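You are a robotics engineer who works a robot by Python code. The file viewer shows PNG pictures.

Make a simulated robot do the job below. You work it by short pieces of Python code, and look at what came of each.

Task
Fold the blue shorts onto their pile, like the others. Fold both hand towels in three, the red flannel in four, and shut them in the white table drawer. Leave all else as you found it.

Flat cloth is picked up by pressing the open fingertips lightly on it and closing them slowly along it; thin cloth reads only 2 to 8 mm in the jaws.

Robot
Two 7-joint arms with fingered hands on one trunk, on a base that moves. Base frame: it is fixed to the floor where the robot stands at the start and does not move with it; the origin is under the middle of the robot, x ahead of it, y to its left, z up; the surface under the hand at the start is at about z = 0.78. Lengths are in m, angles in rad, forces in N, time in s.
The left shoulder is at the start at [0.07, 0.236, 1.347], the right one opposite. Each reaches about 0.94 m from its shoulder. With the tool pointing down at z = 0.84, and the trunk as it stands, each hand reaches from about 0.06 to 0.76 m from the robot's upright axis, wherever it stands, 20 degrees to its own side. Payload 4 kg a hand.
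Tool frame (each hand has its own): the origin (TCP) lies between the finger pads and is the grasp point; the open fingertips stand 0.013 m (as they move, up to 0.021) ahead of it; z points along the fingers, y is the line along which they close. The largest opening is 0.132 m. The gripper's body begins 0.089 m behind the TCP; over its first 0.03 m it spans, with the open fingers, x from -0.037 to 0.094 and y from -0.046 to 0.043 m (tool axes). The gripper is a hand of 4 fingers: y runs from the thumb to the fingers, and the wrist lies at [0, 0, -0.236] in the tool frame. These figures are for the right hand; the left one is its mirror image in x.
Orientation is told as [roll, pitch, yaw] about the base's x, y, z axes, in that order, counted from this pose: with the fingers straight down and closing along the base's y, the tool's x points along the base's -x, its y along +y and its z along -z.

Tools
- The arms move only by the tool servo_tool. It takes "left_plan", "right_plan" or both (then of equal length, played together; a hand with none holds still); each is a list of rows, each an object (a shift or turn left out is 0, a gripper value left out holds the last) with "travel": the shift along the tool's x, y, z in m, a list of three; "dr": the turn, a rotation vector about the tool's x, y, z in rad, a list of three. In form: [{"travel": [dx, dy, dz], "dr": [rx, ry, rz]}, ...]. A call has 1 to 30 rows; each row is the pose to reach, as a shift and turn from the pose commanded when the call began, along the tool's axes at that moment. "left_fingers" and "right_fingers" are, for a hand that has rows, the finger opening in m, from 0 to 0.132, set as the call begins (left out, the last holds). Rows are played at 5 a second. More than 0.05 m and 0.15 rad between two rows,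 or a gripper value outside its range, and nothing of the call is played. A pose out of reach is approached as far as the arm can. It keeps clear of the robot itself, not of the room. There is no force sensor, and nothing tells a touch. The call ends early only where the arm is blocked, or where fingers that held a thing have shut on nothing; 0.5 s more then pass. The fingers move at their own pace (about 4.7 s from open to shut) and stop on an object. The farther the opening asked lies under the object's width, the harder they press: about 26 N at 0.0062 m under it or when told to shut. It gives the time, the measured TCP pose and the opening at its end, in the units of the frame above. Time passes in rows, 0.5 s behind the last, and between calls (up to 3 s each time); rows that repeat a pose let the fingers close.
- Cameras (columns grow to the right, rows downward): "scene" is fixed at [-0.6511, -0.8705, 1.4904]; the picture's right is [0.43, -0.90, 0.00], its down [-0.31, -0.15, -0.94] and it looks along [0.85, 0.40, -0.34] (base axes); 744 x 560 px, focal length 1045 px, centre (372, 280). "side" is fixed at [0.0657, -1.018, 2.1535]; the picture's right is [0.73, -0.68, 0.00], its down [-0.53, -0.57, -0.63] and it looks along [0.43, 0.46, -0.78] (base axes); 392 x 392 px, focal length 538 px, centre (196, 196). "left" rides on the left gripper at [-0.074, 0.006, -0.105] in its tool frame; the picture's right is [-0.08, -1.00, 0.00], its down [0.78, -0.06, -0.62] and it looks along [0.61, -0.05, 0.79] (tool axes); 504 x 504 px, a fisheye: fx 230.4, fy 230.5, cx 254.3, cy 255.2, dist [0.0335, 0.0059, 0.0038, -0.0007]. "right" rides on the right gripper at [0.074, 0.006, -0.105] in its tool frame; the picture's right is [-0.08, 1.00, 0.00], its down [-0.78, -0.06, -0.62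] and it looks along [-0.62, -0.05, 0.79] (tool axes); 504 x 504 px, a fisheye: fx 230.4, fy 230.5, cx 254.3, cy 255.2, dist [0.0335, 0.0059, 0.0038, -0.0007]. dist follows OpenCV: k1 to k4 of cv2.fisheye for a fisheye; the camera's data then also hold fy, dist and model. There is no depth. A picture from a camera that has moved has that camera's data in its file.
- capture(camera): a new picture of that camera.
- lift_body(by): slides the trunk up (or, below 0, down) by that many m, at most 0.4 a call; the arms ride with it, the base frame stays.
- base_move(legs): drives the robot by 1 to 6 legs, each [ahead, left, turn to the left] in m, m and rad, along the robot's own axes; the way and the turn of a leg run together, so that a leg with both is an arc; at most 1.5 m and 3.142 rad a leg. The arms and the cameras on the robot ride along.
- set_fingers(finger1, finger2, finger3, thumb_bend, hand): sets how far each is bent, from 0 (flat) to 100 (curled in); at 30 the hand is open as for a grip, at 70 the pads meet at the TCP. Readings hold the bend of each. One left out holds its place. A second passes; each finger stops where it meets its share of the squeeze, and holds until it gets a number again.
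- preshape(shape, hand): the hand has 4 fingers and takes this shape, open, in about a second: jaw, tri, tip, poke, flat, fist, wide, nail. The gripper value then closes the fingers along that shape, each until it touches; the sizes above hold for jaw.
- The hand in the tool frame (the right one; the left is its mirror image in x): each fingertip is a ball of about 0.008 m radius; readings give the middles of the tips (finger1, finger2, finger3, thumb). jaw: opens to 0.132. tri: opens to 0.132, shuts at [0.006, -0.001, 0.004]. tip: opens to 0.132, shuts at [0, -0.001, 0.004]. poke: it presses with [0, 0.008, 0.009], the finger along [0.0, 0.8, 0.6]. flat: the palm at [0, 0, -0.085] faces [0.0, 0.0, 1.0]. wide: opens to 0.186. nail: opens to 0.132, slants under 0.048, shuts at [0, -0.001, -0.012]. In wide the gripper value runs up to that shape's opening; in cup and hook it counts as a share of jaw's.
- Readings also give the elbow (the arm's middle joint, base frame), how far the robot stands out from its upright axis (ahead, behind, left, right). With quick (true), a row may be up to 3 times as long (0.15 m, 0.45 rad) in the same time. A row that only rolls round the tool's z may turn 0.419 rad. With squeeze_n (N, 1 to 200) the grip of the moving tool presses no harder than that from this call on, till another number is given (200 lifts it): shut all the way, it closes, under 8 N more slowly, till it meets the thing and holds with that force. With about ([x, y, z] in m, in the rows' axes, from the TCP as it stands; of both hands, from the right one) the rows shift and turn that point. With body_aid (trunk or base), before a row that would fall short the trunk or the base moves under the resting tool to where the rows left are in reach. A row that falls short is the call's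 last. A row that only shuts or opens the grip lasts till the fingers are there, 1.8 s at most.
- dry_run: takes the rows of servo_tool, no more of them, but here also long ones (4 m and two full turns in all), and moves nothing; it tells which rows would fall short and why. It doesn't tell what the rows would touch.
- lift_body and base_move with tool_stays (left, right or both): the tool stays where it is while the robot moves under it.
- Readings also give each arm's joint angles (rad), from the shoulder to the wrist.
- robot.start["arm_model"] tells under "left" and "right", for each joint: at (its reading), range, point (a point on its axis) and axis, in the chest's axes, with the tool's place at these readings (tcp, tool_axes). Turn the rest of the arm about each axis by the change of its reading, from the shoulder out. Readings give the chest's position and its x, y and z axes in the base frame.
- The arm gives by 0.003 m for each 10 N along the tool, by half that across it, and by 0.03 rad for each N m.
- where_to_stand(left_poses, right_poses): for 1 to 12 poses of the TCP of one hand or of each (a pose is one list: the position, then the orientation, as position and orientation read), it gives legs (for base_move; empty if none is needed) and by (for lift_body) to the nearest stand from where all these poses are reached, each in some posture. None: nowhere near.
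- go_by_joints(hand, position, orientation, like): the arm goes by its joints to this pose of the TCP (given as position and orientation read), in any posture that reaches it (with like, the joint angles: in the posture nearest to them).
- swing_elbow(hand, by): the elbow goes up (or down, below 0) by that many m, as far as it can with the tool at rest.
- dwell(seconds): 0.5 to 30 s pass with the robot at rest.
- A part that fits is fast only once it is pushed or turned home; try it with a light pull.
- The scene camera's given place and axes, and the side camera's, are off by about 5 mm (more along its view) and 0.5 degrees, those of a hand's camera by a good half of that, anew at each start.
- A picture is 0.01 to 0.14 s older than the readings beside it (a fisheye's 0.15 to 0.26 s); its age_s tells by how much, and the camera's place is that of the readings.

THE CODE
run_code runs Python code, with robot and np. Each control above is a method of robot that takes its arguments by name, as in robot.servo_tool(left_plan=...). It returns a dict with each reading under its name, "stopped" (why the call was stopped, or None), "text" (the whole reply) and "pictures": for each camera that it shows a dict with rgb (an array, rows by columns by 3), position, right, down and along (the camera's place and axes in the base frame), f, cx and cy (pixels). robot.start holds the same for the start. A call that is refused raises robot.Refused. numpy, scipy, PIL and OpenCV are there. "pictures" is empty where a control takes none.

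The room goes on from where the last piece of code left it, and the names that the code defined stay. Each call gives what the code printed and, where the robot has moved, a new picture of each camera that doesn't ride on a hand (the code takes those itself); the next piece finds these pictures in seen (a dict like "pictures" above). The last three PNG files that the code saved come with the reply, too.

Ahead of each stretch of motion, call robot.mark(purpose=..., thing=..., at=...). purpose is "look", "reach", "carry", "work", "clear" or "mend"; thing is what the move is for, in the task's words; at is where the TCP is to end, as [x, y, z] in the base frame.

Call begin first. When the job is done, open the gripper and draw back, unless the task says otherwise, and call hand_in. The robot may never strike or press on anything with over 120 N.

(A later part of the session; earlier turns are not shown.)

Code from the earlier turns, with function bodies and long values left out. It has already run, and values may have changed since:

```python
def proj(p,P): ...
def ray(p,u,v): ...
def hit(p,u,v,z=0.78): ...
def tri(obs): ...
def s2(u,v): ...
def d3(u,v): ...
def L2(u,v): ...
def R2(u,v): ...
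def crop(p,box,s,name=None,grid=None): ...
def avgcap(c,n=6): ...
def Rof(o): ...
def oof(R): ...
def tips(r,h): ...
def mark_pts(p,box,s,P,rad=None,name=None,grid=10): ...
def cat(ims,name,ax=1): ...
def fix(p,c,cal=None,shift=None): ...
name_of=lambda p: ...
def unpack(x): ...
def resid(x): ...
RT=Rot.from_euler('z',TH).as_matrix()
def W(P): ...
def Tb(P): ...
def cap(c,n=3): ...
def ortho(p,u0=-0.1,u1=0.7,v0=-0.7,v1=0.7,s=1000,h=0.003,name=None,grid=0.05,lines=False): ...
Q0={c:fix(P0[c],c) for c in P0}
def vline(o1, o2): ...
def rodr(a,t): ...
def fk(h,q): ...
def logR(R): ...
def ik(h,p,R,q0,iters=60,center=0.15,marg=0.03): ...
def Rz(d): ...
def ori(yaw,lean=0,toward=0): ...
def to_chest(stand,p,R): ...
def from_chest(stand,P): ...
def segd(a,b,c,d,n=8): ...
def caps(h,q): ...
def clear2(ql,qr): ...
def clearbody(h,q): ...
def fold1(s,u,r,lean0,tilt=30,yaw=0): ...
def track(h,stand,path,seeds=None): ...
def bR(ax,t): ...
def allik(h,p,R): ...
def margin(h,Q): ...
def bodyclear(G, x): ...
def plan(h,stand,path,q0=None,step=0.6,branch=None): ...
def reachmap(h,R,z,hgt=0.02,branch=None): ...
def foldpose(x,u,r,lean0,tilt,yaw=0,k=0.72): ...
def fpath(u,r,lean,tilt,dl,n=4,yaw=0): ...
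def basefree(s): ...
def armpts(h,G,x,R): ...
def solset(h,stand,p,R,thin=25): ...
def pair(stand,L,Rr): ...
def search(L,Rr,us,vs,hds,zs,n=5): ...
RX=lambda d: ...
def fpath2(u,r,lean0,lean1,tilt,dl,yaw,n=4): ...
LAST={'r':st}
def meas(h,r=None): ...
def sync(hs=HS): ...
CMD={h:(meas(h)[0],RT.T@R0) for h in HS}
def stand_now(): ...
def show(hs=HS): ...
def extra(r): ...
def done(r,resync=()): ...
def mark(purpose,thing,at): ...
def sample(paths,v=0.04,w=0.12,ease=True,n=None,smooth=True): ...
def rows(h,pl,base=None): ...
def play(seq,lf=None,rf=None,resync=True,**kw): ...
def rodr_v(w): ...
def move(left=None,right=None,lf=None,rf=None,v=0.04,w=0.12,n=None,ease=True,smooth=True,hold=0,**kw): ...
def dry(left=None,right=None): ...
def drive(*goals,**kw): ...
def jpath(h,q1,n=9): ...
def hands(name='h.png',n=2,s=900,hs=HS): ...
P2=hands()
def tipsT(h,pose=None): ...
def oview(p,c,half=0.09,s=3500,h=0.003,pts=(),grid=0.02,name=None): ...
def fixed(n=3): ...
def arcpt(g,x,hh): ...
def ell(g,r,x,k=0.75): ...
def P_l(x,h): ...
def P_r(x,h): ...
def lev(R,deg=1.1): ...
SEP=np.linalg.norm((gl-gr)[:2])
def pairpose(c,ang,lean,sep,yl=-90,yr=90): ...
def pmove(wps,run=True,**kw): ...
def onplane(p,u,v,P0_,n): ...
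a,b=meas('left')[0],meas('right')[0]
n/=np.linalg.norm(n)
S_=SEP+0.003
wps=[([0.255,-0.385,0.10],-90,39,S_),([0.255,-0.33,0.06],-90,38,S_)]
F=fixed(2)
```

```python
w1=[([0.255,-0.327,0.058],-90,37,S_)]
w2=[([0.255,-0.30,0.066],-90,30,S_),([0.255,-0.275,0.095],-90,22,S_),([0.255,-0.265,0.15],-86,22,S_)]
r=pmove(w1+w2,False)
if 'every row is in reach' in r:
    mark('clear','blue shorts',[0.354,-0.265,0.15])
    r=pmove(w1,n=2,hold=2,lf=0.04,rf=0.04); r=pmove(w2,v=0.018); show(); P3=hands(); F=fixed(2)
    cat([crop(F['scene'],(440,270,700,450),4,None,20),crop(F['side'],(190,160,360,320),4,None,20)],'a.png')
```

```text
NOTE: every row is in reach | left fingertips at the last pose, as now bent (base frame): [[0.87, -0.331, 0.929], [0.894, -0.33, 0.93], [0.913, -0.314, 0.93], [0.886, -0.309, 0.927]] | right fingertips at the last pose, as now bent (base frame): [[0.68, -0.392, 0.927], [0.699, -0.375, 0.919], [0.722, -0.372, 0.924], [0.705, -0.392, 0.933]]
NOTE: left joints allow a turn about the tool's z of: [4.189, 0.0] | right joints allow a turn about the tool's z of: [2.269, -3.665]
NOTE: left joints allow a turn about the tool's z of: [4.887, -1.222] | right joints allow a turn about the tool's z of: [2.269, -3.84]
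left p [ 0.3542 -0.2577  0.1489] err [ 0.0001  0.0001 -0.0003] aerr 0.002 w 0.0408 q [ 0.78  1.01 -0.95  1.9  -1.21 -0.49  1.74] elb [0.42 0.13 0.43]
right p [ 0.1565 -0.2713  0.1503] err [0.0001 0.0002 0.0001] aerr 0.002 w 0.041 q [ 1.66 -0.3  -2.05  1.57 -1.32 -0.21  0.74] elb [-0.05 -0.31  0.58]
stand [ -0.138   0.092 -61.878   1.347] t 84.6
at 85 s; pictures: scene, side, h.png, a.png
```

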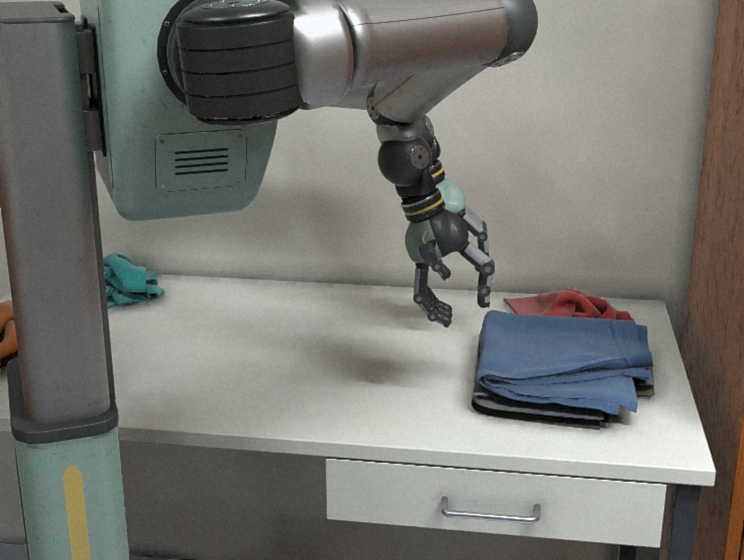

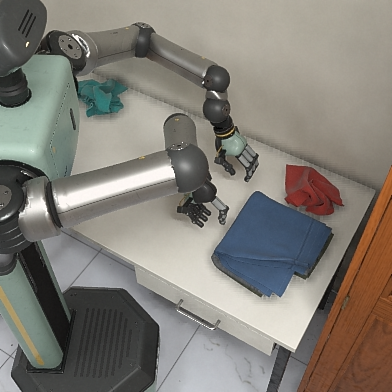

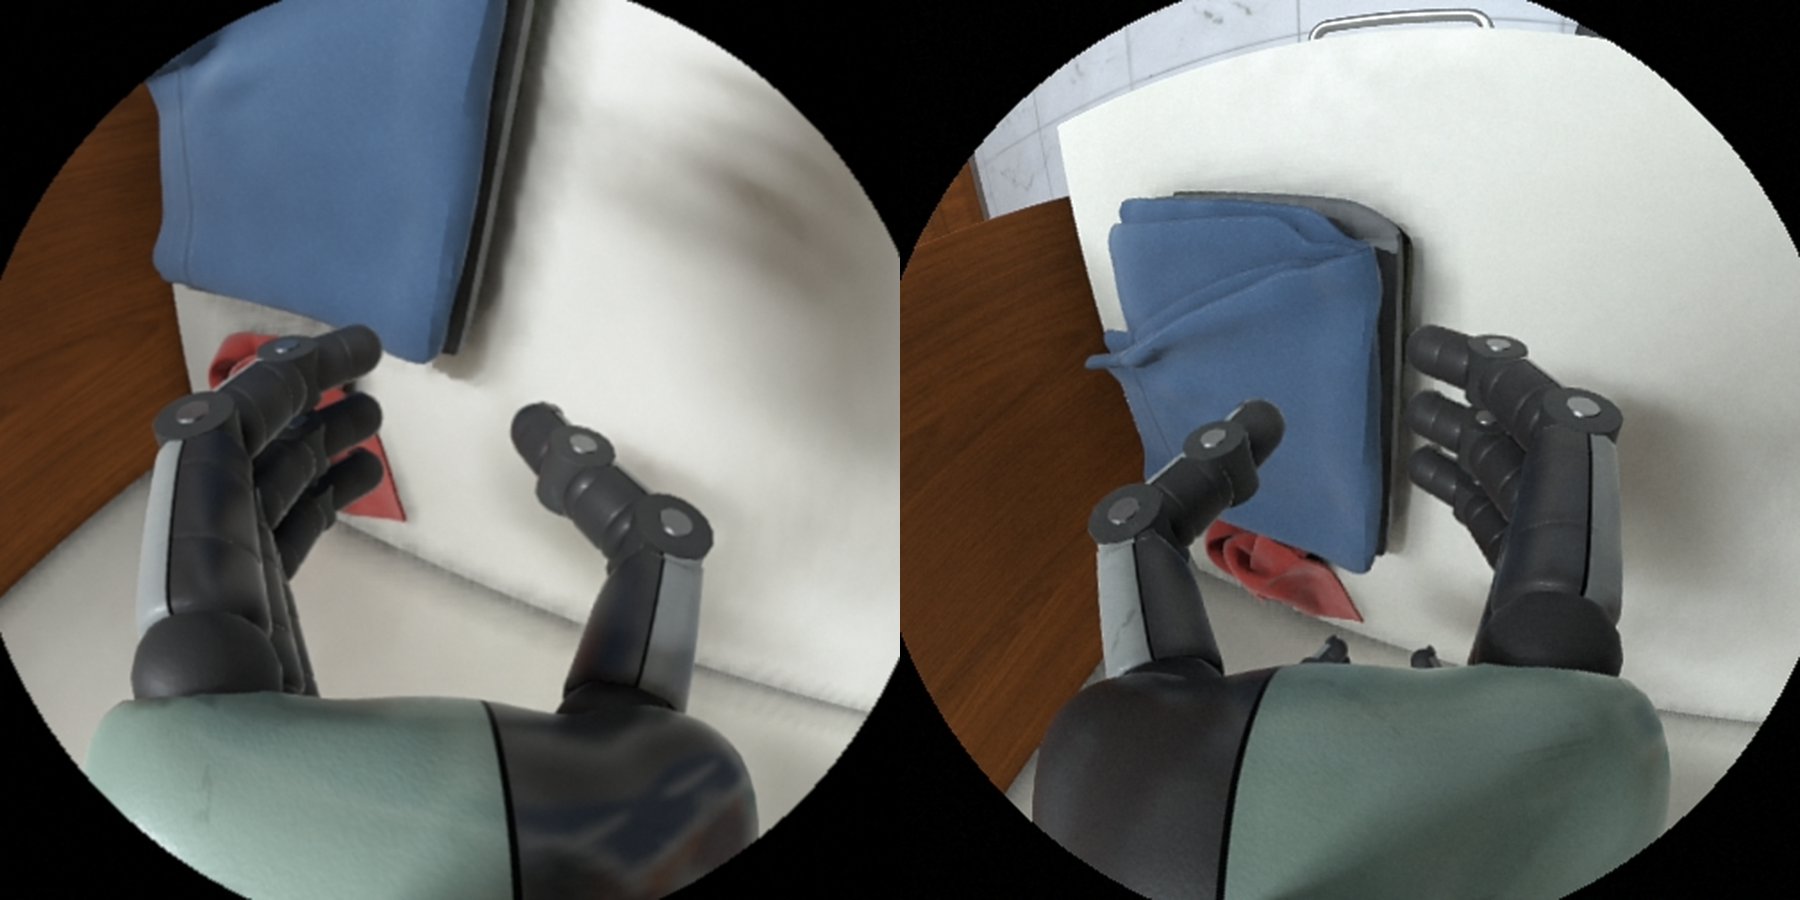

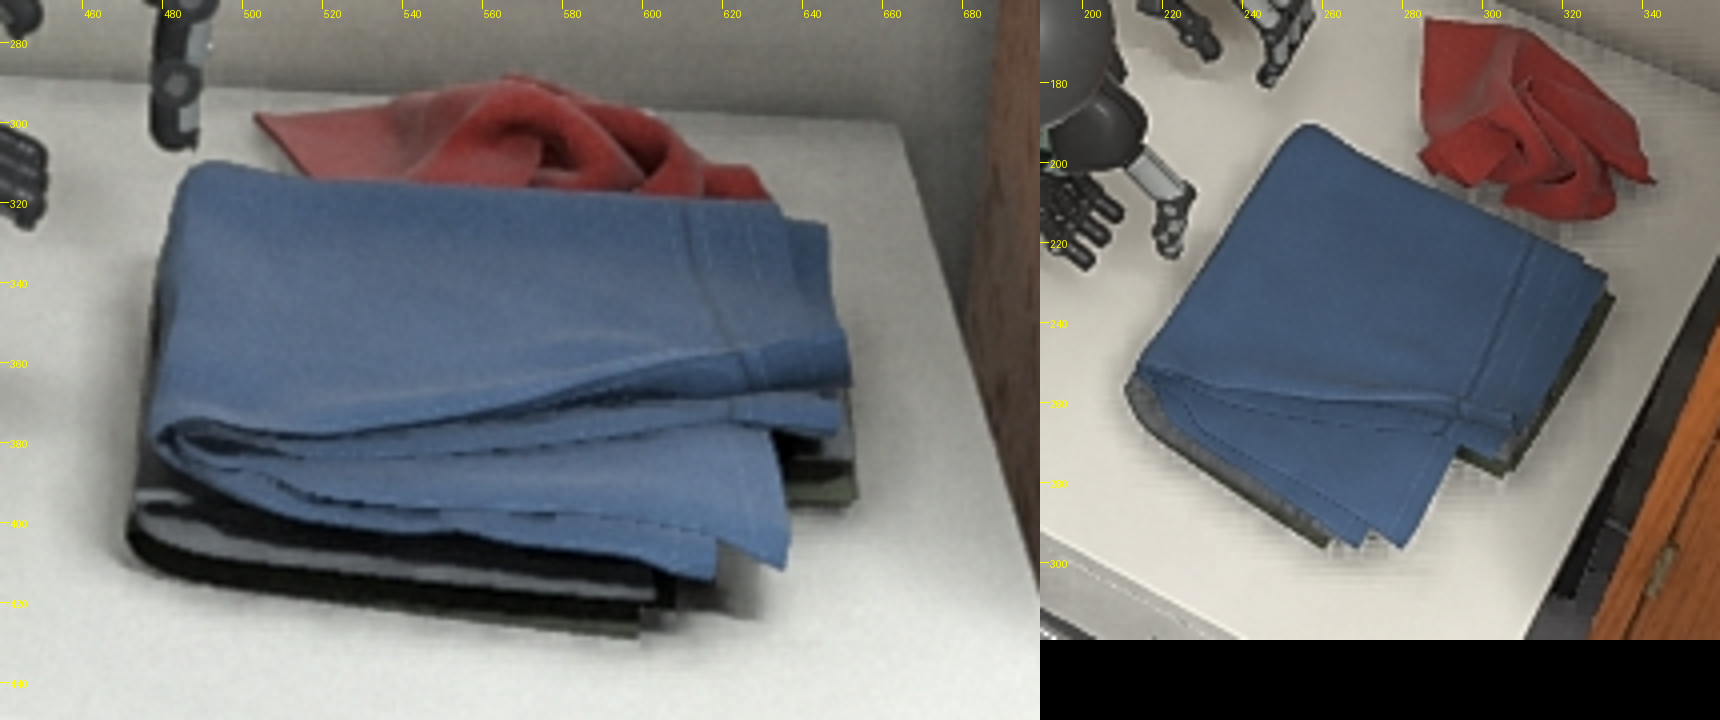

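```python
cat([crop(F['scene'],(420,480,560,540),7,None,10),crop(F['side'],(165,290,230,340),10,None,10)],'a.png')
print('legs of handle',[Tb(tri(o)[0]) for o in ([(Q0['scene'],445,498.5),(Q0['right'],262,165)],[(Q0['scene'],537,506),(Q0['right'],186,195.5)])])
HB=np.array([-0.033,-0.3285,-0.079])
def hpose(d,tilt,yaw=90,dep=0.008):
    R=ori(yaw,90-tilt,0); return HB+[-d,0,0]+R[:,2]*dep,R
s0=stand_now(); qr=np.array(LAST['r']['right_joint angles'])
for yaw in (90,-90):
  path=[hpose(0.06,20,yaw),hpose(0,18,yaw),hpose(0.1,25,yaw),hpose(0.2,30,yaw),hpose(0.3,33,yaw),hpose(0.38,35,yaw)]
  for z in (1.347,1.28):
    m,q=plan('right',s0[:3]+(z,),path); print(yaw,z,m,q)
  res=[]
  for u in (-0.2,-0.3,-0.4,-0.5):
    for v in (0.05,0.1,0.15,0.2):
      for hd in (-30,-45,-60,-75,-90):
        m,q=plan('right',(u,v,hd,1.347),path)
        if m>0: res.append((round(m,2),(u,v,hd),q[1].round(1),q[-1].round(1)))
  for r_ in sorted(res,key=lambda r:-r[0])[:6]: print(r_)
```

```text
legs of handle [array([-0.0036, -0.264 , -0.0756]), array([-0.0008, -0.3919, -0.0775])]
90 1.347 0.5 [[ 0.3568  0.7663 -1.6503  1.148   0.4696  0.6203 -2.35  ]
 [ 0.357   0.6578 -1.5652  1.0995  0.3821  0.6044 -2.4   ]
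 [ 0.3974  0.867  -1.7349  1.2435  0.4633  0.5505 -2.35  ]
 [ 0.387   1.013  -1.8232  1.2599  0.5277  0.6021 -2.3242]
 [ 0.3024  1.0877 -1.8405  1.1376  0.6494  0.733  -2.25  ]
 [ 0.1206  1.0973 -1.6745  0.9512  0.7053  0.8991 -2.2   ]]
90 1.28 0.5 [[ 0.4252  0.9549 -1.6657  1.4791  0.4007  0.4864 -2.4   ]
 [ 0.3983  0.8416 -1.5521  1.4388  0.3123  0.4516 -2.4409]
 [ 0.4791  1.0502 -1.7525  1.552   0.3882  0.4387 -2.4   ]
 [ 0.4834  1.2103 -1.8432  1.5623  0.4231  0.5217 -2.4   ]
 [ 0.4596  1.3036 -1.9348  1.4585  0.5376  0.666  -2.35  ]
 [ 0.3138  1.3319 -1.8733  1.298   0.6582  0.8028 -2.2714]]
(0.5, (-0.2, 0.05, -45), array([ 0.1,  0.7, -1.3,  1.2,  0.5,  0.5, -2.4]), array([-0.5,  1.1, -1.1,  1.1,  0.8,  0.8, -2.3]))
(0.5, (-0.2, 0.05, -60), array([ 0.4,  0.6, -1.6,  1.1,  0.5,  0.5, -2.4]), array([ 0.2,  1.1, -1.9,  1.2,  0.8,  0.6, -2.2]))
(0.5, (-0.2, 0.05, -75), array([ 0.5,  0.4, -1.7,  1. ,  0.2,  0.5, -2.5]), array([ 0.6,  1. , -2. ,  1.3,  0.4,  0.7, -2.4]))
(0.5, (-0.2, 0.1, -45), array([ 0.2,  0.7, -1.4,  1.1,  0.6,  0.5, -2.3]), array([-0.4,  1.1, -1.2,  1. ,  0.8,  0.8, -2.2]))
(0.5, (-0.2, 0.1, -60), array([ 0.4,  0.6, -1.7,  1. ,  0.5,  0.5, -2.3]), array([ 0.3,  1.1, -2. ,  1.1,  0.8,  0.7, -2.1]))
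(0.5, (-0.2, 0.1, -75), array([ 0.5,  0.3, -1.6,  0.9,  0.1,  0.6, -2.5]), array([ 0.7,  1. , -2.1,  1.1,  0.4,  0.8, -2.4]))
-90 1.347 0.5 [[-0.0216  0.6498 -0.7208  1.1516 -0.4459  0.6251  0.1   ]
 [ 0.0644  0.5574 -0.7968  1.0977 -0.3943  0.6021  0.1278]
 [-0.1007  0.7232 -0.6454  1.2407 -0.4833  0.546   0.1   ]
 [-0.2346  0.8574 -0.5443  1.2599 -0.5277  0.6021  0.0735]
 [-0.3229  0.9288 -0.4394  1.137  -0.6521  0.7323 -0.05  ]
 [-0.2956  0.9997 -0.5403  0.9666 -0.6536  0.909  -0.1   ]]
-90 1.28 0.5 [[-0.2456  0.554  -0.207   1.4174 -0.8413  0.3523 -0.05  ]
 [-0.1566  0.4704 -0.2846  1.3743 -0.7987  0.311  -0.05  ]
 [-0.3203  0.6317 -0.1669  1.4971 -0.8287  0.3099  0.    ]
 [-0.4743  0.7816 -0.0623  1.509  -0.842   0.4041  0.    ]
 [-0.5888  0.8786  0.0484  1.3938 -0.9232  0.5461 -0.1   ]
 [-0.6253  0.9775  0.034   1.229  -0.9612  0.7062 -0.2   ]]
(0.5, (-0.2, 0.05, -45), array([ 0.1,  0.7, -1.3,  1.2,  0.5,  0.5,  0.7]), array([-0.5,  1.1, -1.2,  1.1,  0.8,  0.7,  0.8]))
(0.5, (-0.2, 0.05, -60), array([-0.1,  0.3, -0.5,  1.1, -0.6,  0.4, -0.1]), array([-0.5,  0.8, -0. ,  1.2, -0.9,  0.6, -0.3]))
(0.5, (-0.2, 0.05, -75), array([ 0.3,  0.3, -1.1,  1. , -0.4,  0.5,  0.1]), array([-0.1,  0.9, -0.6,  1.2, -0.9,  0.6, -0.2]))
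(0.5, (-0.2, 0.1, -45), array([ 0.1,  0.7, -1.2,  1.2,  0.4,  0.5,  0.7]), array([-0.5,  1.1, -1. ,  1.1,  0.7,  0.8,  0.8]))
(0.5, (-0.2, 0.1, -60), array([ 0.1,  0.4, -0.5,  1. , -0.6,  0.5, -0.1]), array([-0.4,  0.9, -0.2,  1. , -0.9,  0.7, -0.2]))
(0.5, (-0.2, 0.1, -75), array([ 0.4,  0.3, -1.1,  0.8, -0.4,  0.6,  0.2]), array([ 0.1,  0.8, -0.7,  1. , -0.9,  0.6, -0.2]))
at 85 s; pictures: a.png
```

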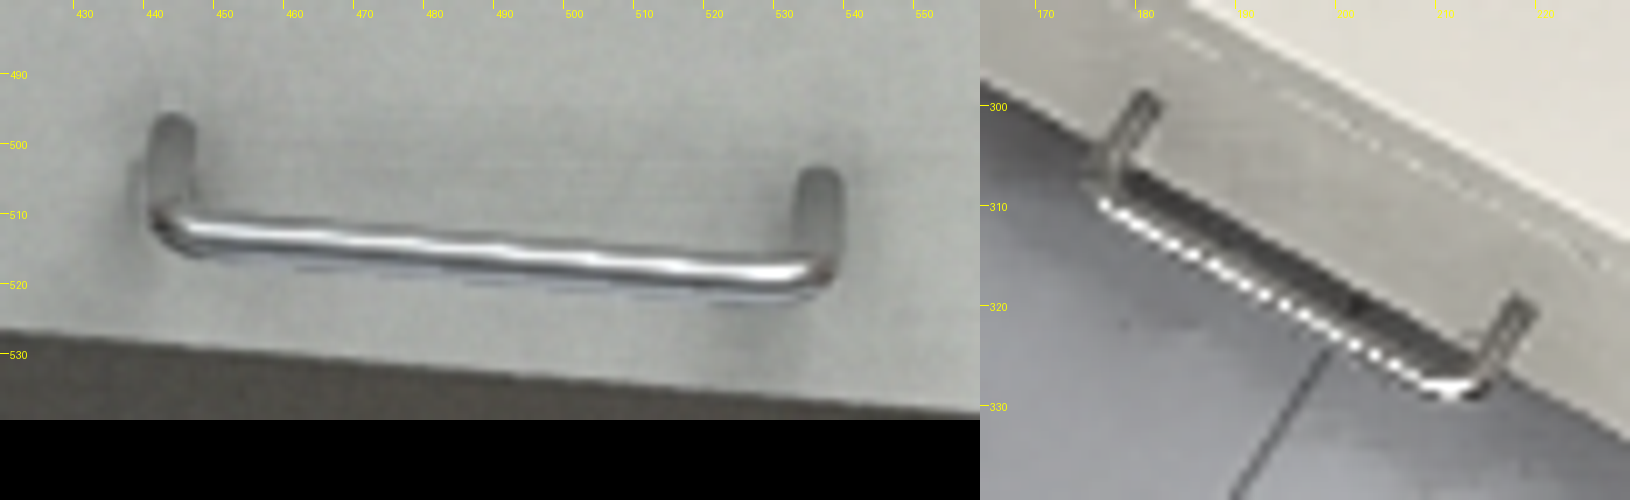

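```python
app=[([0.02,-0.30,0.13],ori(-35,22,-40)),([-0.09,-0.325,0.04],ori(-75,50,-8)),hpose(0.05,17,-90)]
r=dry(right=app+[hpose(0,17,-90),hpose(0.2,25,-90),hpose(0.38,30,-90)])
if 'every row is in reach' in r:
    mark('reach','white table drawer',hpose(0,17,-90)[0])
    r=move(right=app,rf=0.028,v=0.04,w=0.12); show(); P3=hands(hs=('right',)); F=fixed(2)
```

```text
NOTE: every row is in reach | right fingertips at the last pose, as now bent (base frame): [[0.191, -0.572, 0.718], [0.197, -0.594, 0.718], [0.204, -0.617, 0.718], [0.168, -0.603, 0.669]]
NOTE: right joints allow a turn about the tool's z of: [3.84, -4.363]
left p [ 0.3538 -0.2577  0.1489] err [-0.0003  0.0001 -0.0003] aerr 0.002 w 0.0408 q [ 0.78  1.01 -0.95  1.9  -1.21 -0.49  1.74] elb [0.42 0.13 0.43]
right p [-0.0766 -0.3285 -0.0816] err [-0.0004  0.     -0.0001] aerr 0.003 w 0.0276 q [ 0.44  0.68 -1.89  1.03  0.76  0.6   1.  ] elb [-0.43 -0.27  0.3 ]
stand [ -0.138   0.092 -61.878   1.346] t 89.6
at 90 s; pictures: scene, side, h.png
```

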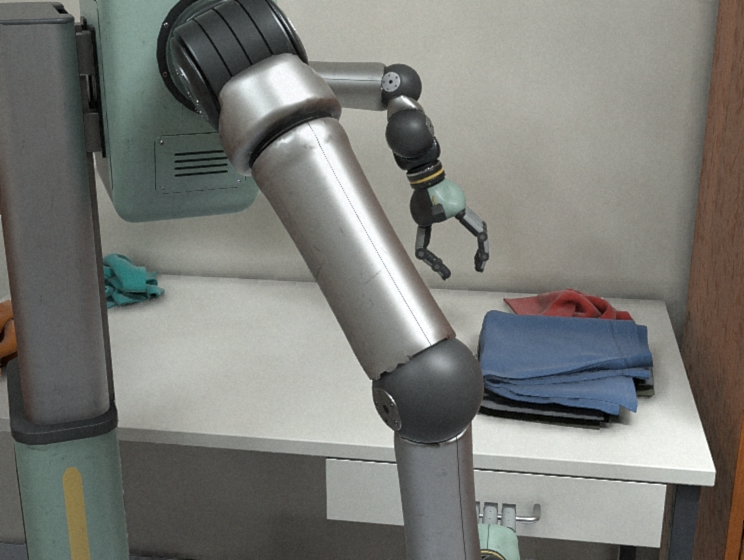

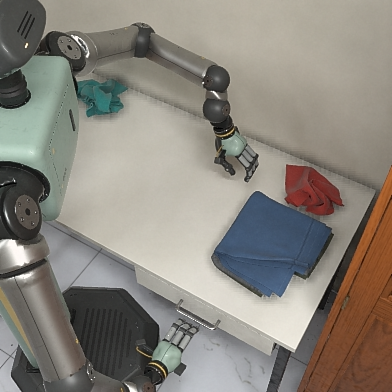

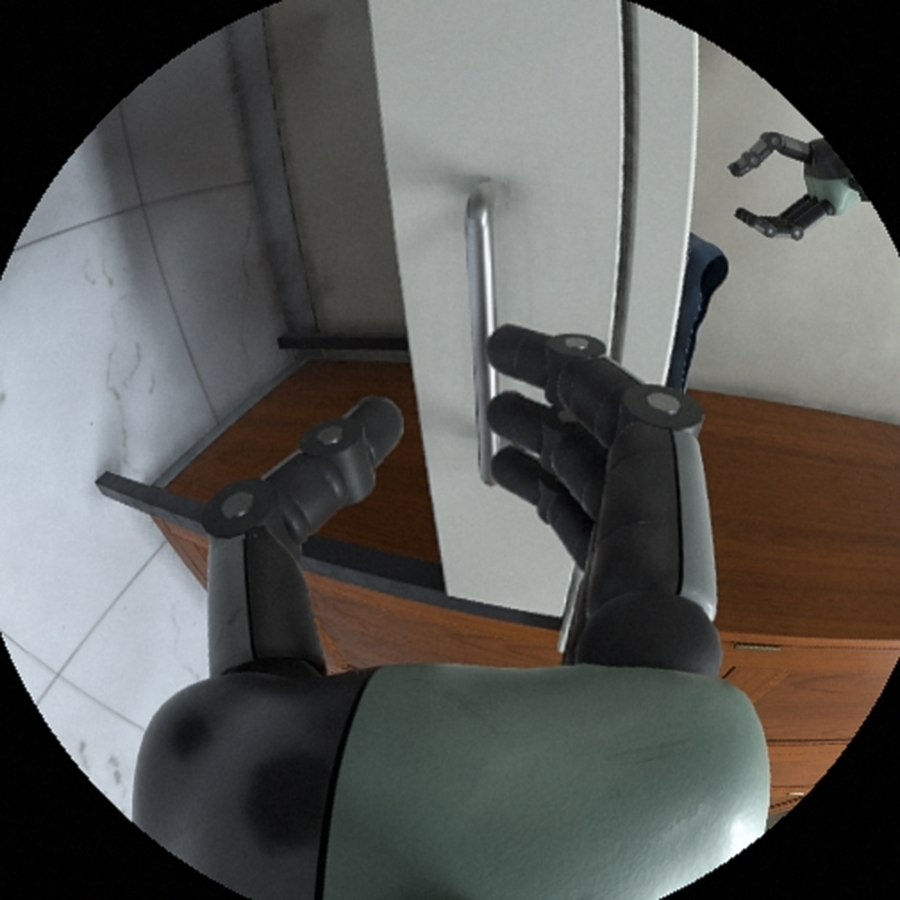

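```python
Pq=P3['right']
mark_pts(Pq,(220,80,360,300),5,[W(HB+[0,d,0]) for d in (-0.055,-0.03,0,0.03,0.055)]+[W([-0.002,-0.264,-0.078])],rad=2,name='a.png')
print(Tb(tri([(Pq,267.5,114),(Q0['scene'],443.5,512.5),(Q0['right'],253,146)])[0]),Tb(tri([(Pq,274,106),(Q0['scene'],445,498.5),(Q0['right'],262,165)])[0]))
# bar as a line: plane through the hand camera
for uv in ((268,130),(270,170),(271.5,215)):
    d=RT.T@ray(Pq,*uv); o=Tb(Pq['position']); print(o+d*(-0.034-o[0])/d[0])
```

```text
[-0.0344 -0.2653 -0.0776] [-0.0021 -0.263  -0.0785]
[-0.034  -0.2748 -0.0772]
[-0.034  -0.3016 -0.0774]
[-0.034  -0.336  -0.0778]
at 90 s; pictures: a.png
```

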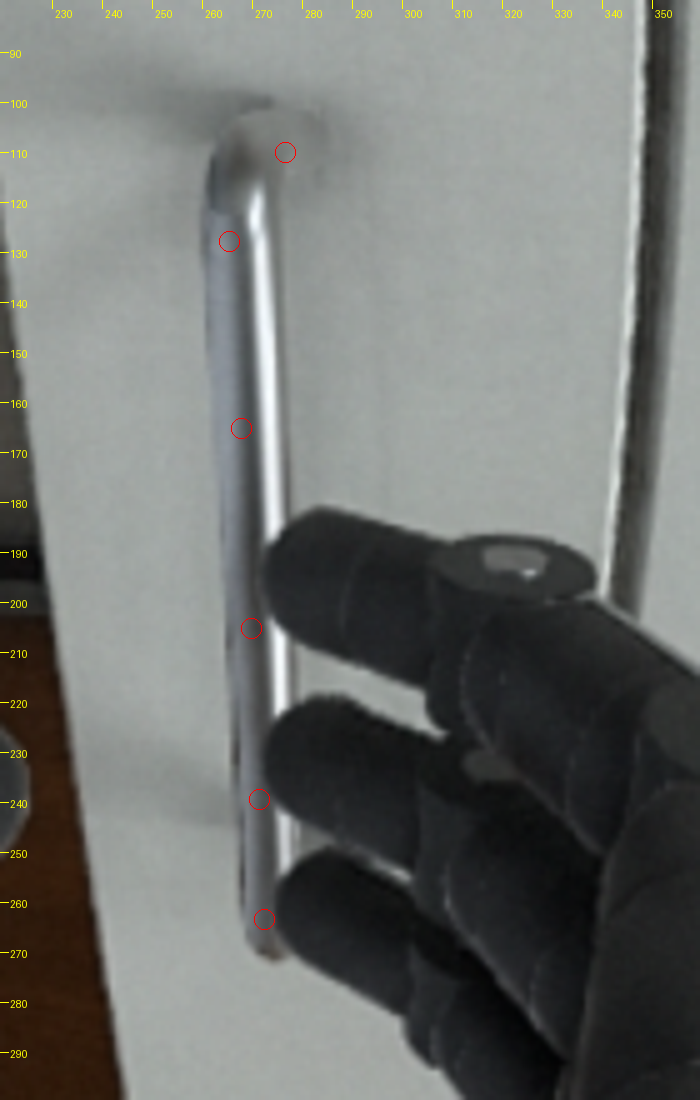

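```python
HB=np.array([-0.034,-0.3285,-0.0775])
r=move(right=[hpose(0,17,-90)],v=0.015,resync=False); show(('right',))
r=move(right=[CMD['right']],n=1,hold=3,rf=0,resync=False); show(('right',)); print(r['right_fingertips'])
mark('work','white table drawer',hpose(0.3,22,-90)[0])
r=move(right=[hpose(0.02,17,-90),hpose(0.24,22,-90)],v=0.022,resync=False); show(('right',)); P3=hands()
```

```text
NOTE: right joints allow a turn about the tool's z of: [3.84, -4.363]
right p [-0.0259 -0.3288 -0.0801] err [ 0.0004 -0.0003 -0.0003] aerr 0.003 w 0.0276 q [ 0.48  0.62 -1.88  1.04  0.69  0.54  0.98] elb [-0.41 -0.28  0.3 ]
stand [ -0.138   0.092 -61.878   1.346] t 91.0
NOTE: right joints allow a turn about the tool's z of: [3.84, -4.363]
right p [-0.0236 -0.3284 -0.0811] err [ 0.0028  0.0001 -0.0013] aerr 0.004 w 0.0 q [ 0.48  0.61 -1.88  1.04  0.69  0.54  0.98] elb [-0.41 -0.28  0.29]
stand [ -0.138   0.092 -61.764   1.346] t 93.1
[[0.023, -0.0013, 0.0026], [-0.0009, 0.0067, 0.0049], [-0.0242, -0.0004, 0.0021], [-0.0004, -0.005, 0.0016]]
NOTE: right joints allow a turn about the tool's z of: [3.665, -4.538]
right p [-0.2581 -0.3274 -0.0826] err [ 0.0085  0.0011 -0.0021] aerr 0.015 w 0.0 q [ 0.25  0.88 -1.82  0.93  0.94  0.82  1.11] elb [-0.51 -0.25  0.33]
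stand [ -0.138   0.092 -61.878   1.346] t 96.1
at 96 s; pictures: scene, side, h.png
```

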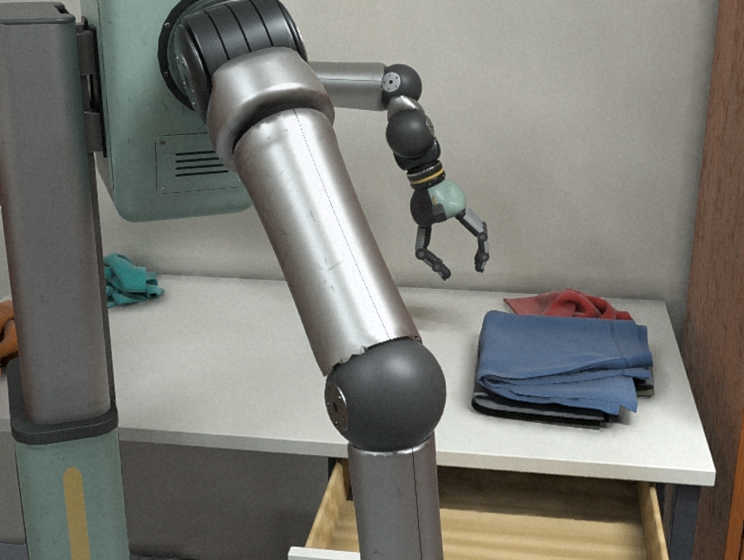

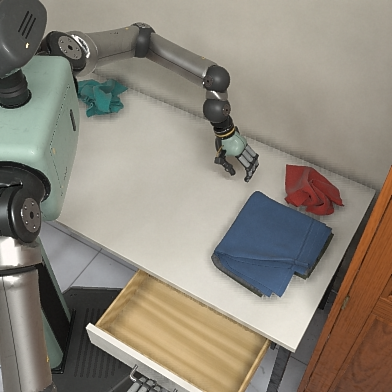

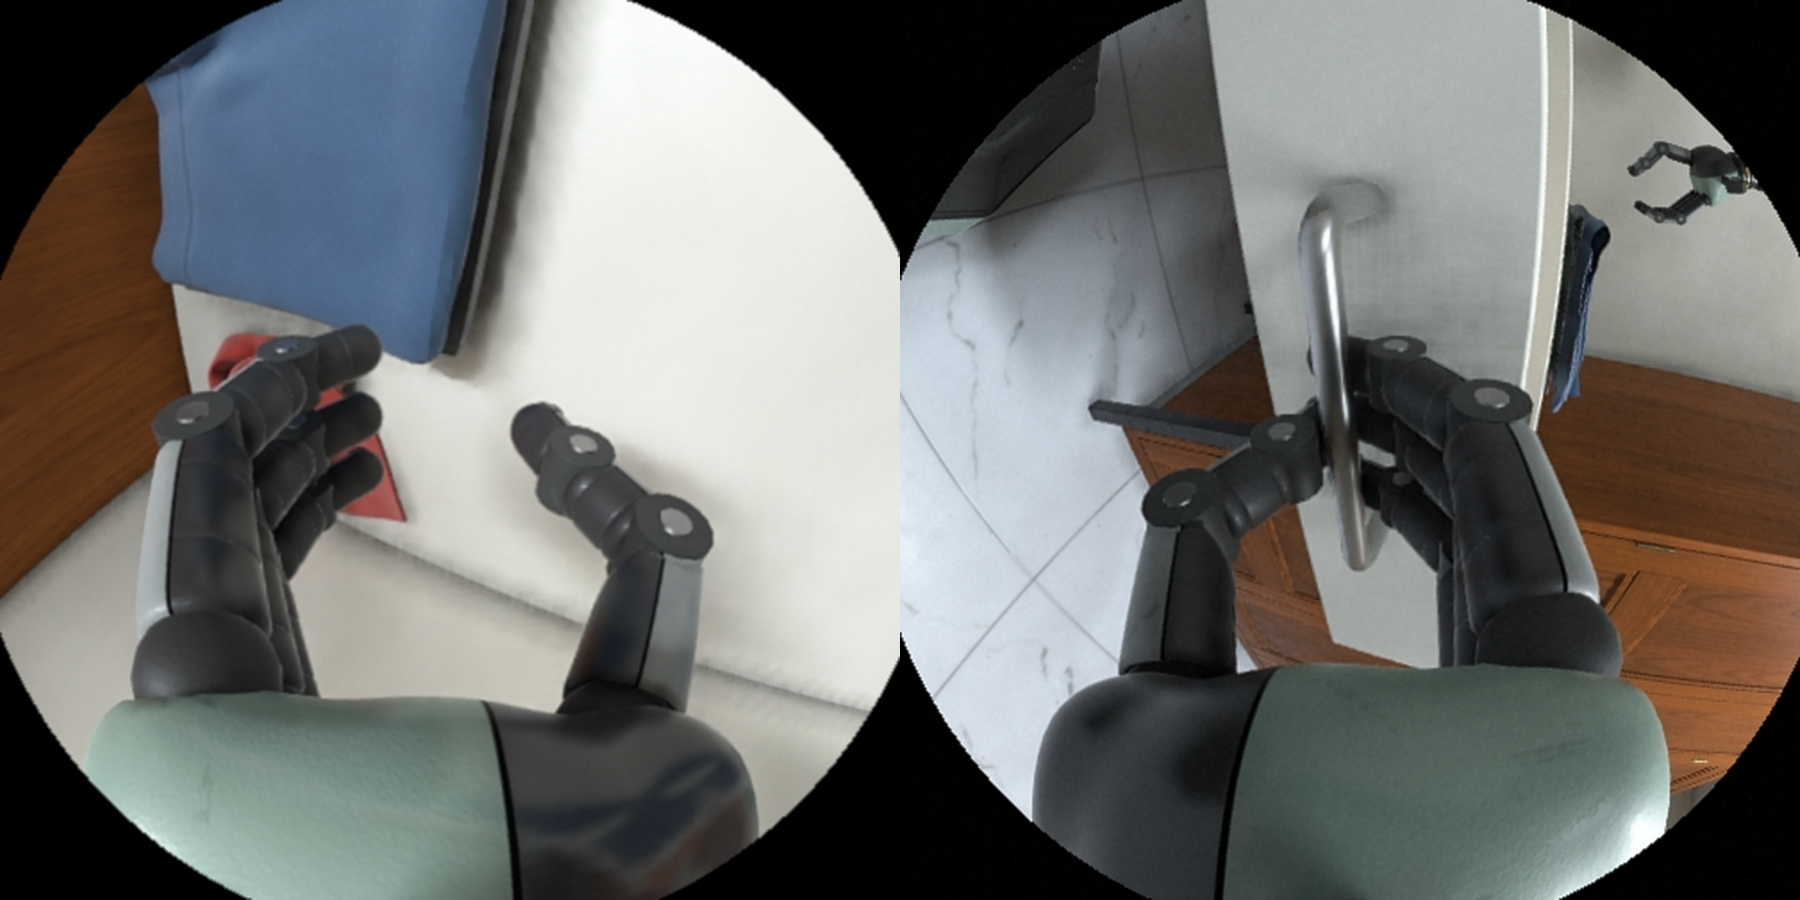

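```python
p_before=meas('right')[0]
r=move(right=[hpose(0.245,22,-90)],n=2,resync=False) if False else done(robot.servo_tool(right_plan=rows('right',[hpose(0.2425,22,-90),hpose(0.245,22,-90)])))
CMD['right']=hpose(0.245,22,-90); show(('right',)); print(meas('right')[0]-p_before, r['right_fingertips'])
F=fixed(3); cat([crop(F['side'],(70,250,290,392),5,None,20)],'a.png')
```

```text
NOTE: right joints allow a turn about the tool's z of: [3.665, -4.538]
right p [-0.263  -0.3277 -0.0828] err [ 0.0086  0.0008 -0.0023] aerr 0.014 w 0.0 q [ 0.23  0.88 -1.8   0.91  0.94  0.83  1.12] elb [-0.51 -0.24  0.33]
stand [ -0.138   0.092 -61.878   1.346] t 96.8
[-0.0049 -0.0003 -0.0002] [[0.023, -0.0013, 0.0026], [-0.0009, 0.0067, 0.0049], [-0.0229, 0.0003, 0.0032], [-0.0004, -0.005, 0.0016]]
at 97 s; pictures: scene, side, a.png
```

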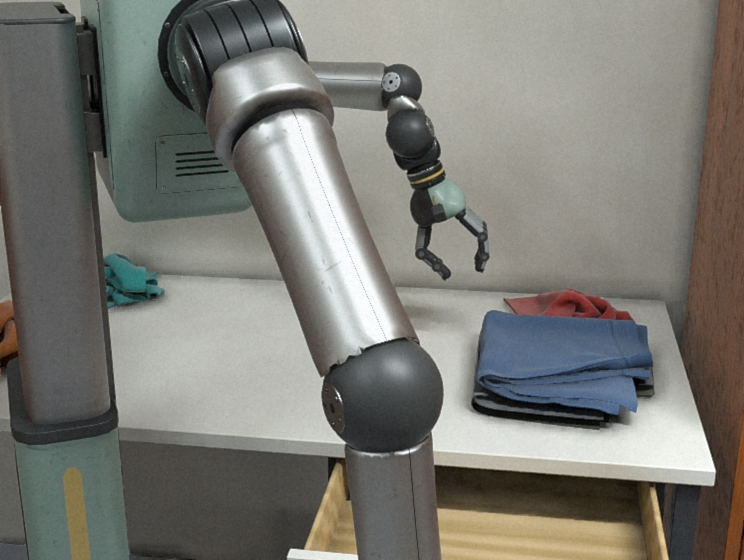

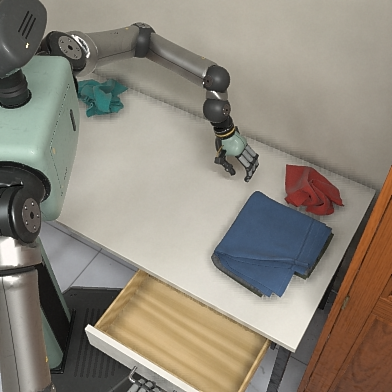

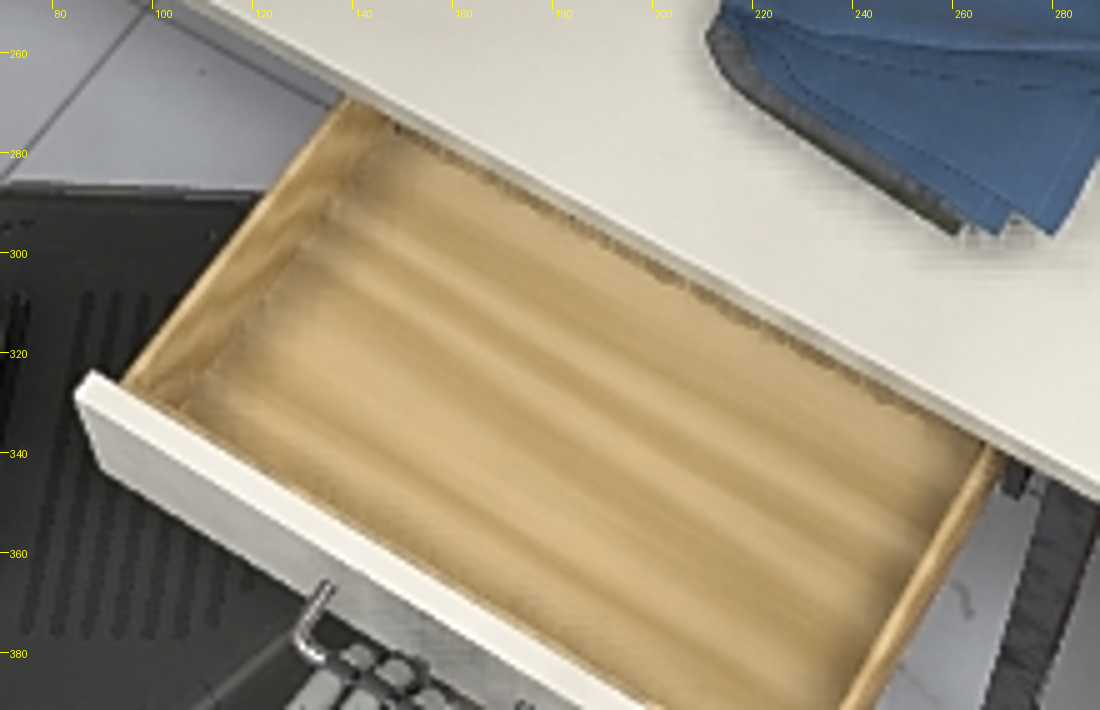

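```python
d=0.245
while d<0.375:
    d+=0.018
    seq=[hpose(d-0.009,22+(d-0.245)*25,-90),hpose(d,22+(d-0.245)*25,-90)]
    r=done(robot.servo_tool(right_plan=rows('right',seq))); CMD['right']=seq[-1]
    e=meas('right')[0]-CMD['right'][0]; print(round(d,3),e,r['stopped'],r['right_width'],r['right_joint angles'])
    if e[0]>0.0115 or r['stopped']: break
```

```text
NOTE: right joints allow a turn about the tool's z of: [3.84, -4.538]
0.263 [ 0.008   0.0011 -0.0023] None 0.0 [0.199, 0.892, -1.772, 0.881, 0.953, 0.867, 1.129]
NOTE: right joints allow a turn about the tool's z of: [3.84, -4.538]
0.281 [ 0.0076  0.0009 -0.0025] None 0.0 [0.164, 0.899, -1.733, 0.845, 0.963, 0.904, 1.143]
NOTE: right joints allow a turn about the tool's z of: [3.84, -4.538]
0.299 [ 0.0077  0.0014 -0.0028] None 0.0 [0.108, 0.885, -1.651, 0.778, 0.977, 0.974, 1.168]
NOTE: right joints allow a turn about the tool's z of: [3.84, -4.538]
0.317 [ 0.0081  0.0012 -0.0031] None 0.0 [0.073, 0.88, -1.593, 0.728, 0.976, 1.033, 1.175]
NOTE: right joints allow a turn about the tool's z of: [3.665, -4.538]
0.335 [ 0.0081  0.0017 -0.0032] None 0.0 [0.03, 0.873, -1.522, 0.677, 0.97, 1.089, 1.175]
NOTE: right joints allow a turn about the tool's z of: [3.665, -4.363]
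0.353 [ 0.0078  0.0016 -0.0033] None 0.0 [-0.009, 0.866, -1.449, 0.632, 0.951, 1.148, 1.169]
NOTE: right joints allow a turn about the tool's z of: [3.491, -4.363]
0.371 [ 0.0083  0.0019 -0.0034] None 0.0 [-0.051, 0.84, -1.333, 0.559, 0.904, 1.25, 1.14]
NOTE: right joints allow a turn about the tool's z of: [3.491, -4.189]
0.389 [ 0.0101  0.0019 -0.0035] None 0.0 [-0.072, 0.815, -1.257, 0.485, 0.874, 1.33, 1.126]
at 103 s; pictures: scene, side
```

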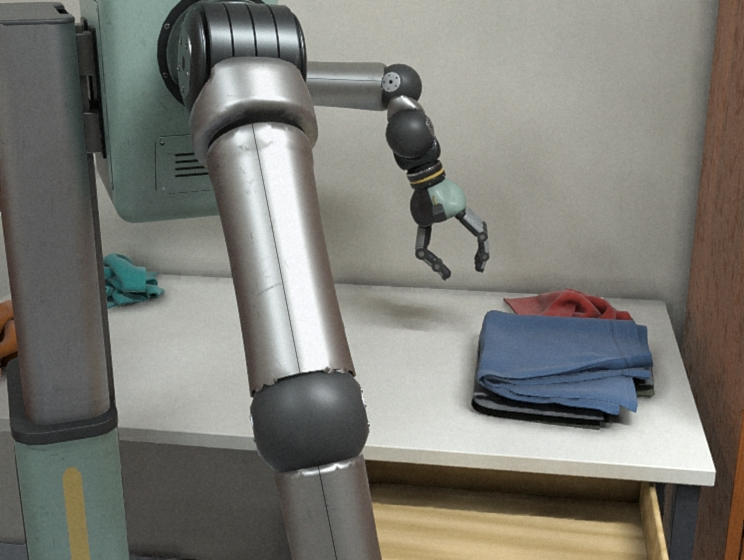

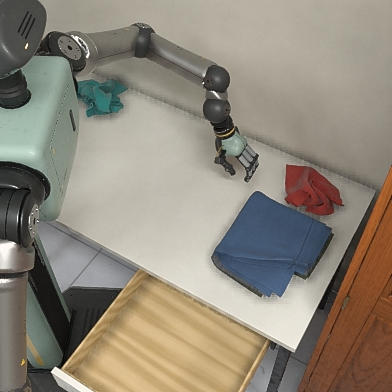

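```python
tl=25.6; D_OPEN=0.379
up=[hpose(D_OPEN+0.035,tl+3,-90,0.0),(np.array([-0.44,-0.335,0.03]),ori(-90,45,-10)),(np.array([-0.28,-0.37,0.16]),ori(-75,20,-40)),(np.array([-0.06,-0.376,0.19]),ori(-62,8,-62))]
up[0]=(up[0][0]+[0,0,0.018],up[0][1])
r=dry(right=up)
if 'every row is in reach' in r:
    mark('clear','white table drawer',up[-1][0])
    r=move(right=[hpose(D_OPEN,tl,-90)],n=1,hold=4,rf=0.028); show(('right',))
    r=move(right=up,v=0.04); show()
```

```text
NOTE: every row is in reach | right fingertips at the last pose, as now bent (base frame): [[0.509, -0.532, 0.964], [0.531, -0.543, 0.964], [0.542, -0.564, 0.97], [0.522, -0.551, 0.968]]
NOTE: right joints allow a turn about the tool's z of: [3.491, -4.363]
right p [-0.4054 -0.3285 -0.0813] err [ 0.0001  0.     -0.0001] aerr 0.004 w 0.0283 q [-0.06  0.84 -1.31  0.52  0.92  1.28  1.16] elb [-0.53 -0.19  0.31]
stand [ -0.138   0.092 -61.878   1.345] t 104.7
NOTE: right joints allow a turn about the tool's z of: [1.571, -4.538]
left p [ 0.3534 -0.2572  0.1482] err [-0.0007  0.0007 -0.001 ] aerr 0.003 w 0.0408 q [ 0.77  1.01 -0.95  1.89 -1.2  -0.5   1.72] elb [0.42 0.14 0.44]
right p [-0.0593 -0.3763  0.1897] err [ 0.0002 -0.0001 -0.0001] aerr 0.004 w 0.0283 q [ 1.54  0.66 -1.78  2.1  -1.38 -0.27  1.44] elb [-0.34 -0.43  0.56]
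stand [ -0.138   0.092 -61.878   1.352] t 108.9
at 109 s; pictures: scene, side
```

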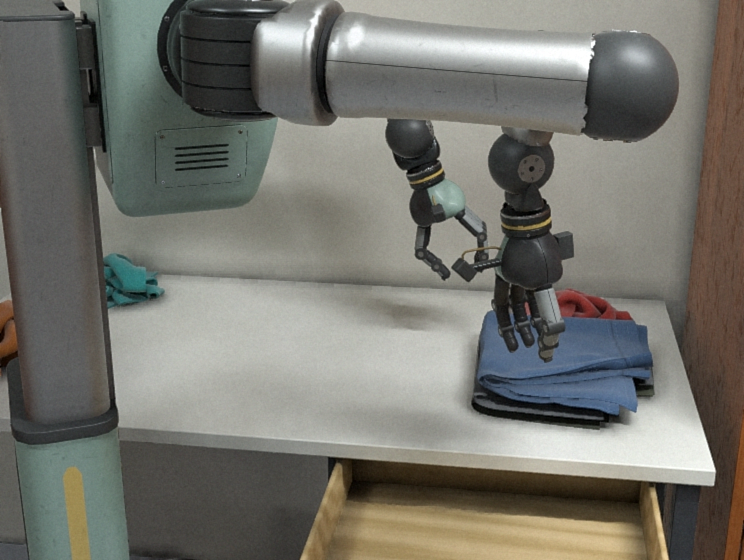

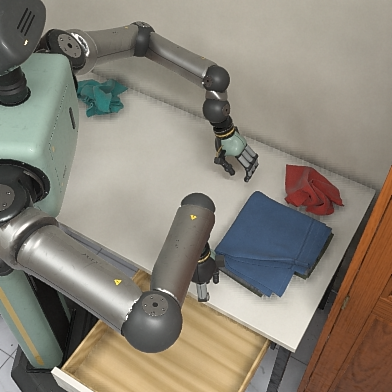

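```python
PD={'right':cap('right',2),**fixed(3)}
mark('reach','orange hand towel',[0.2,0.45,0.03])
r=drive((-0.28,0.16,0)); show(); P4=hands(n=3); F=fixed(3)
```

```text
left p [0.2568 0.4318 0.149 ] err [0. 0. 0.] aerr 0.0 w 0.0408 q [ 0.77  1.01 -0.95  1.89 -1.2  -0.5   1.72] elb [-0.06  0.68  0.44]
right p [0.1681 0.0122 0.1902] err [0. 0. 0.] aerr 0.0 w 0.0283 q [ 1.54  0.66 -1.77  2.11 -1.38 -0.27  1.45] elb [ 0.09 -0.26  0.56]
stand [-0.289  0.157  0.288  1.351] t 112.5
at 112 s; pictures: scene, side, h.png
```

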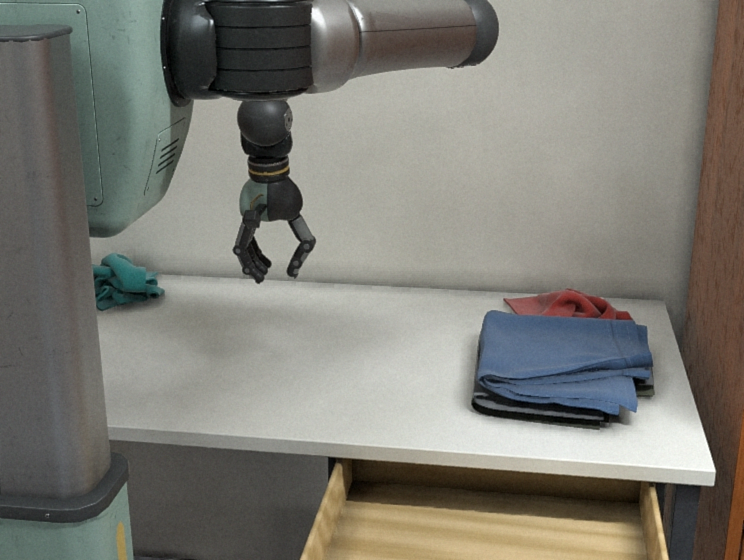

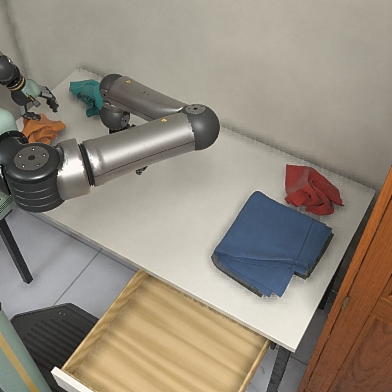

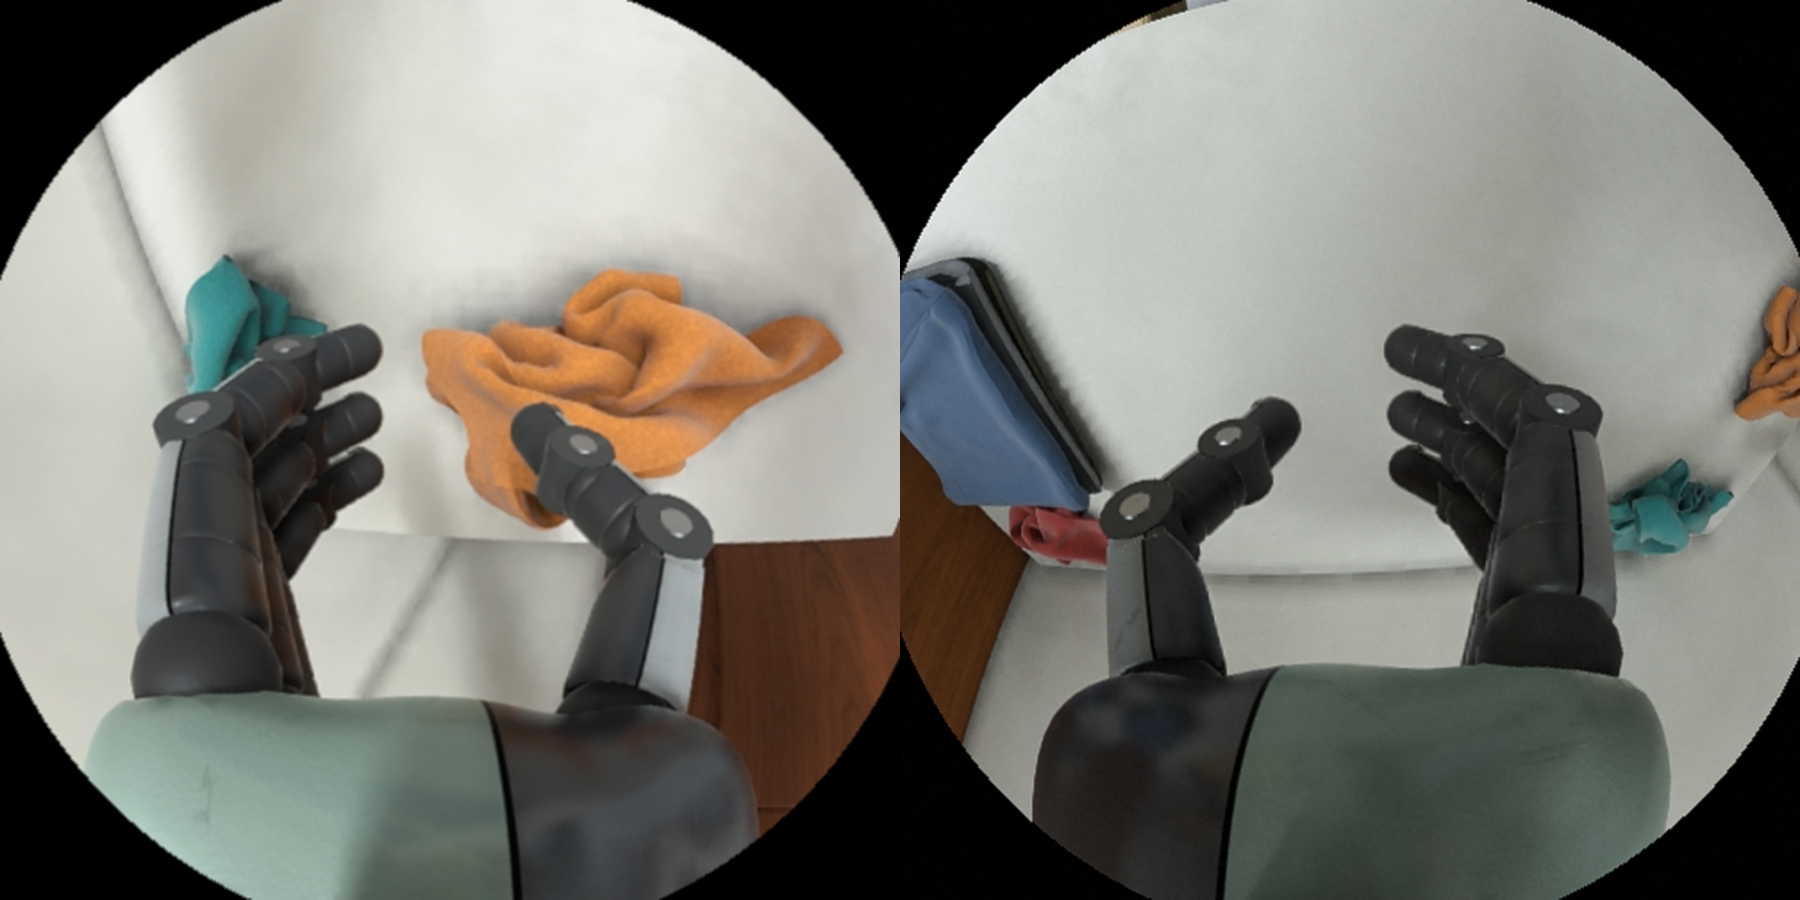

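```python
P4['left']=cap('left',8)
crop(P4['left'],(220,135,490,310),7,'a.png',20)
cat([ortho(P4['left'],0.03,0.48,0.36,0.66,2400,h=0.015),ortho(P2['right'],0.03,0.48,0.36,0.66,2400,h=0.015)],'b.png')
```

```text
at 112 s; pictures: a.png, b.png
```

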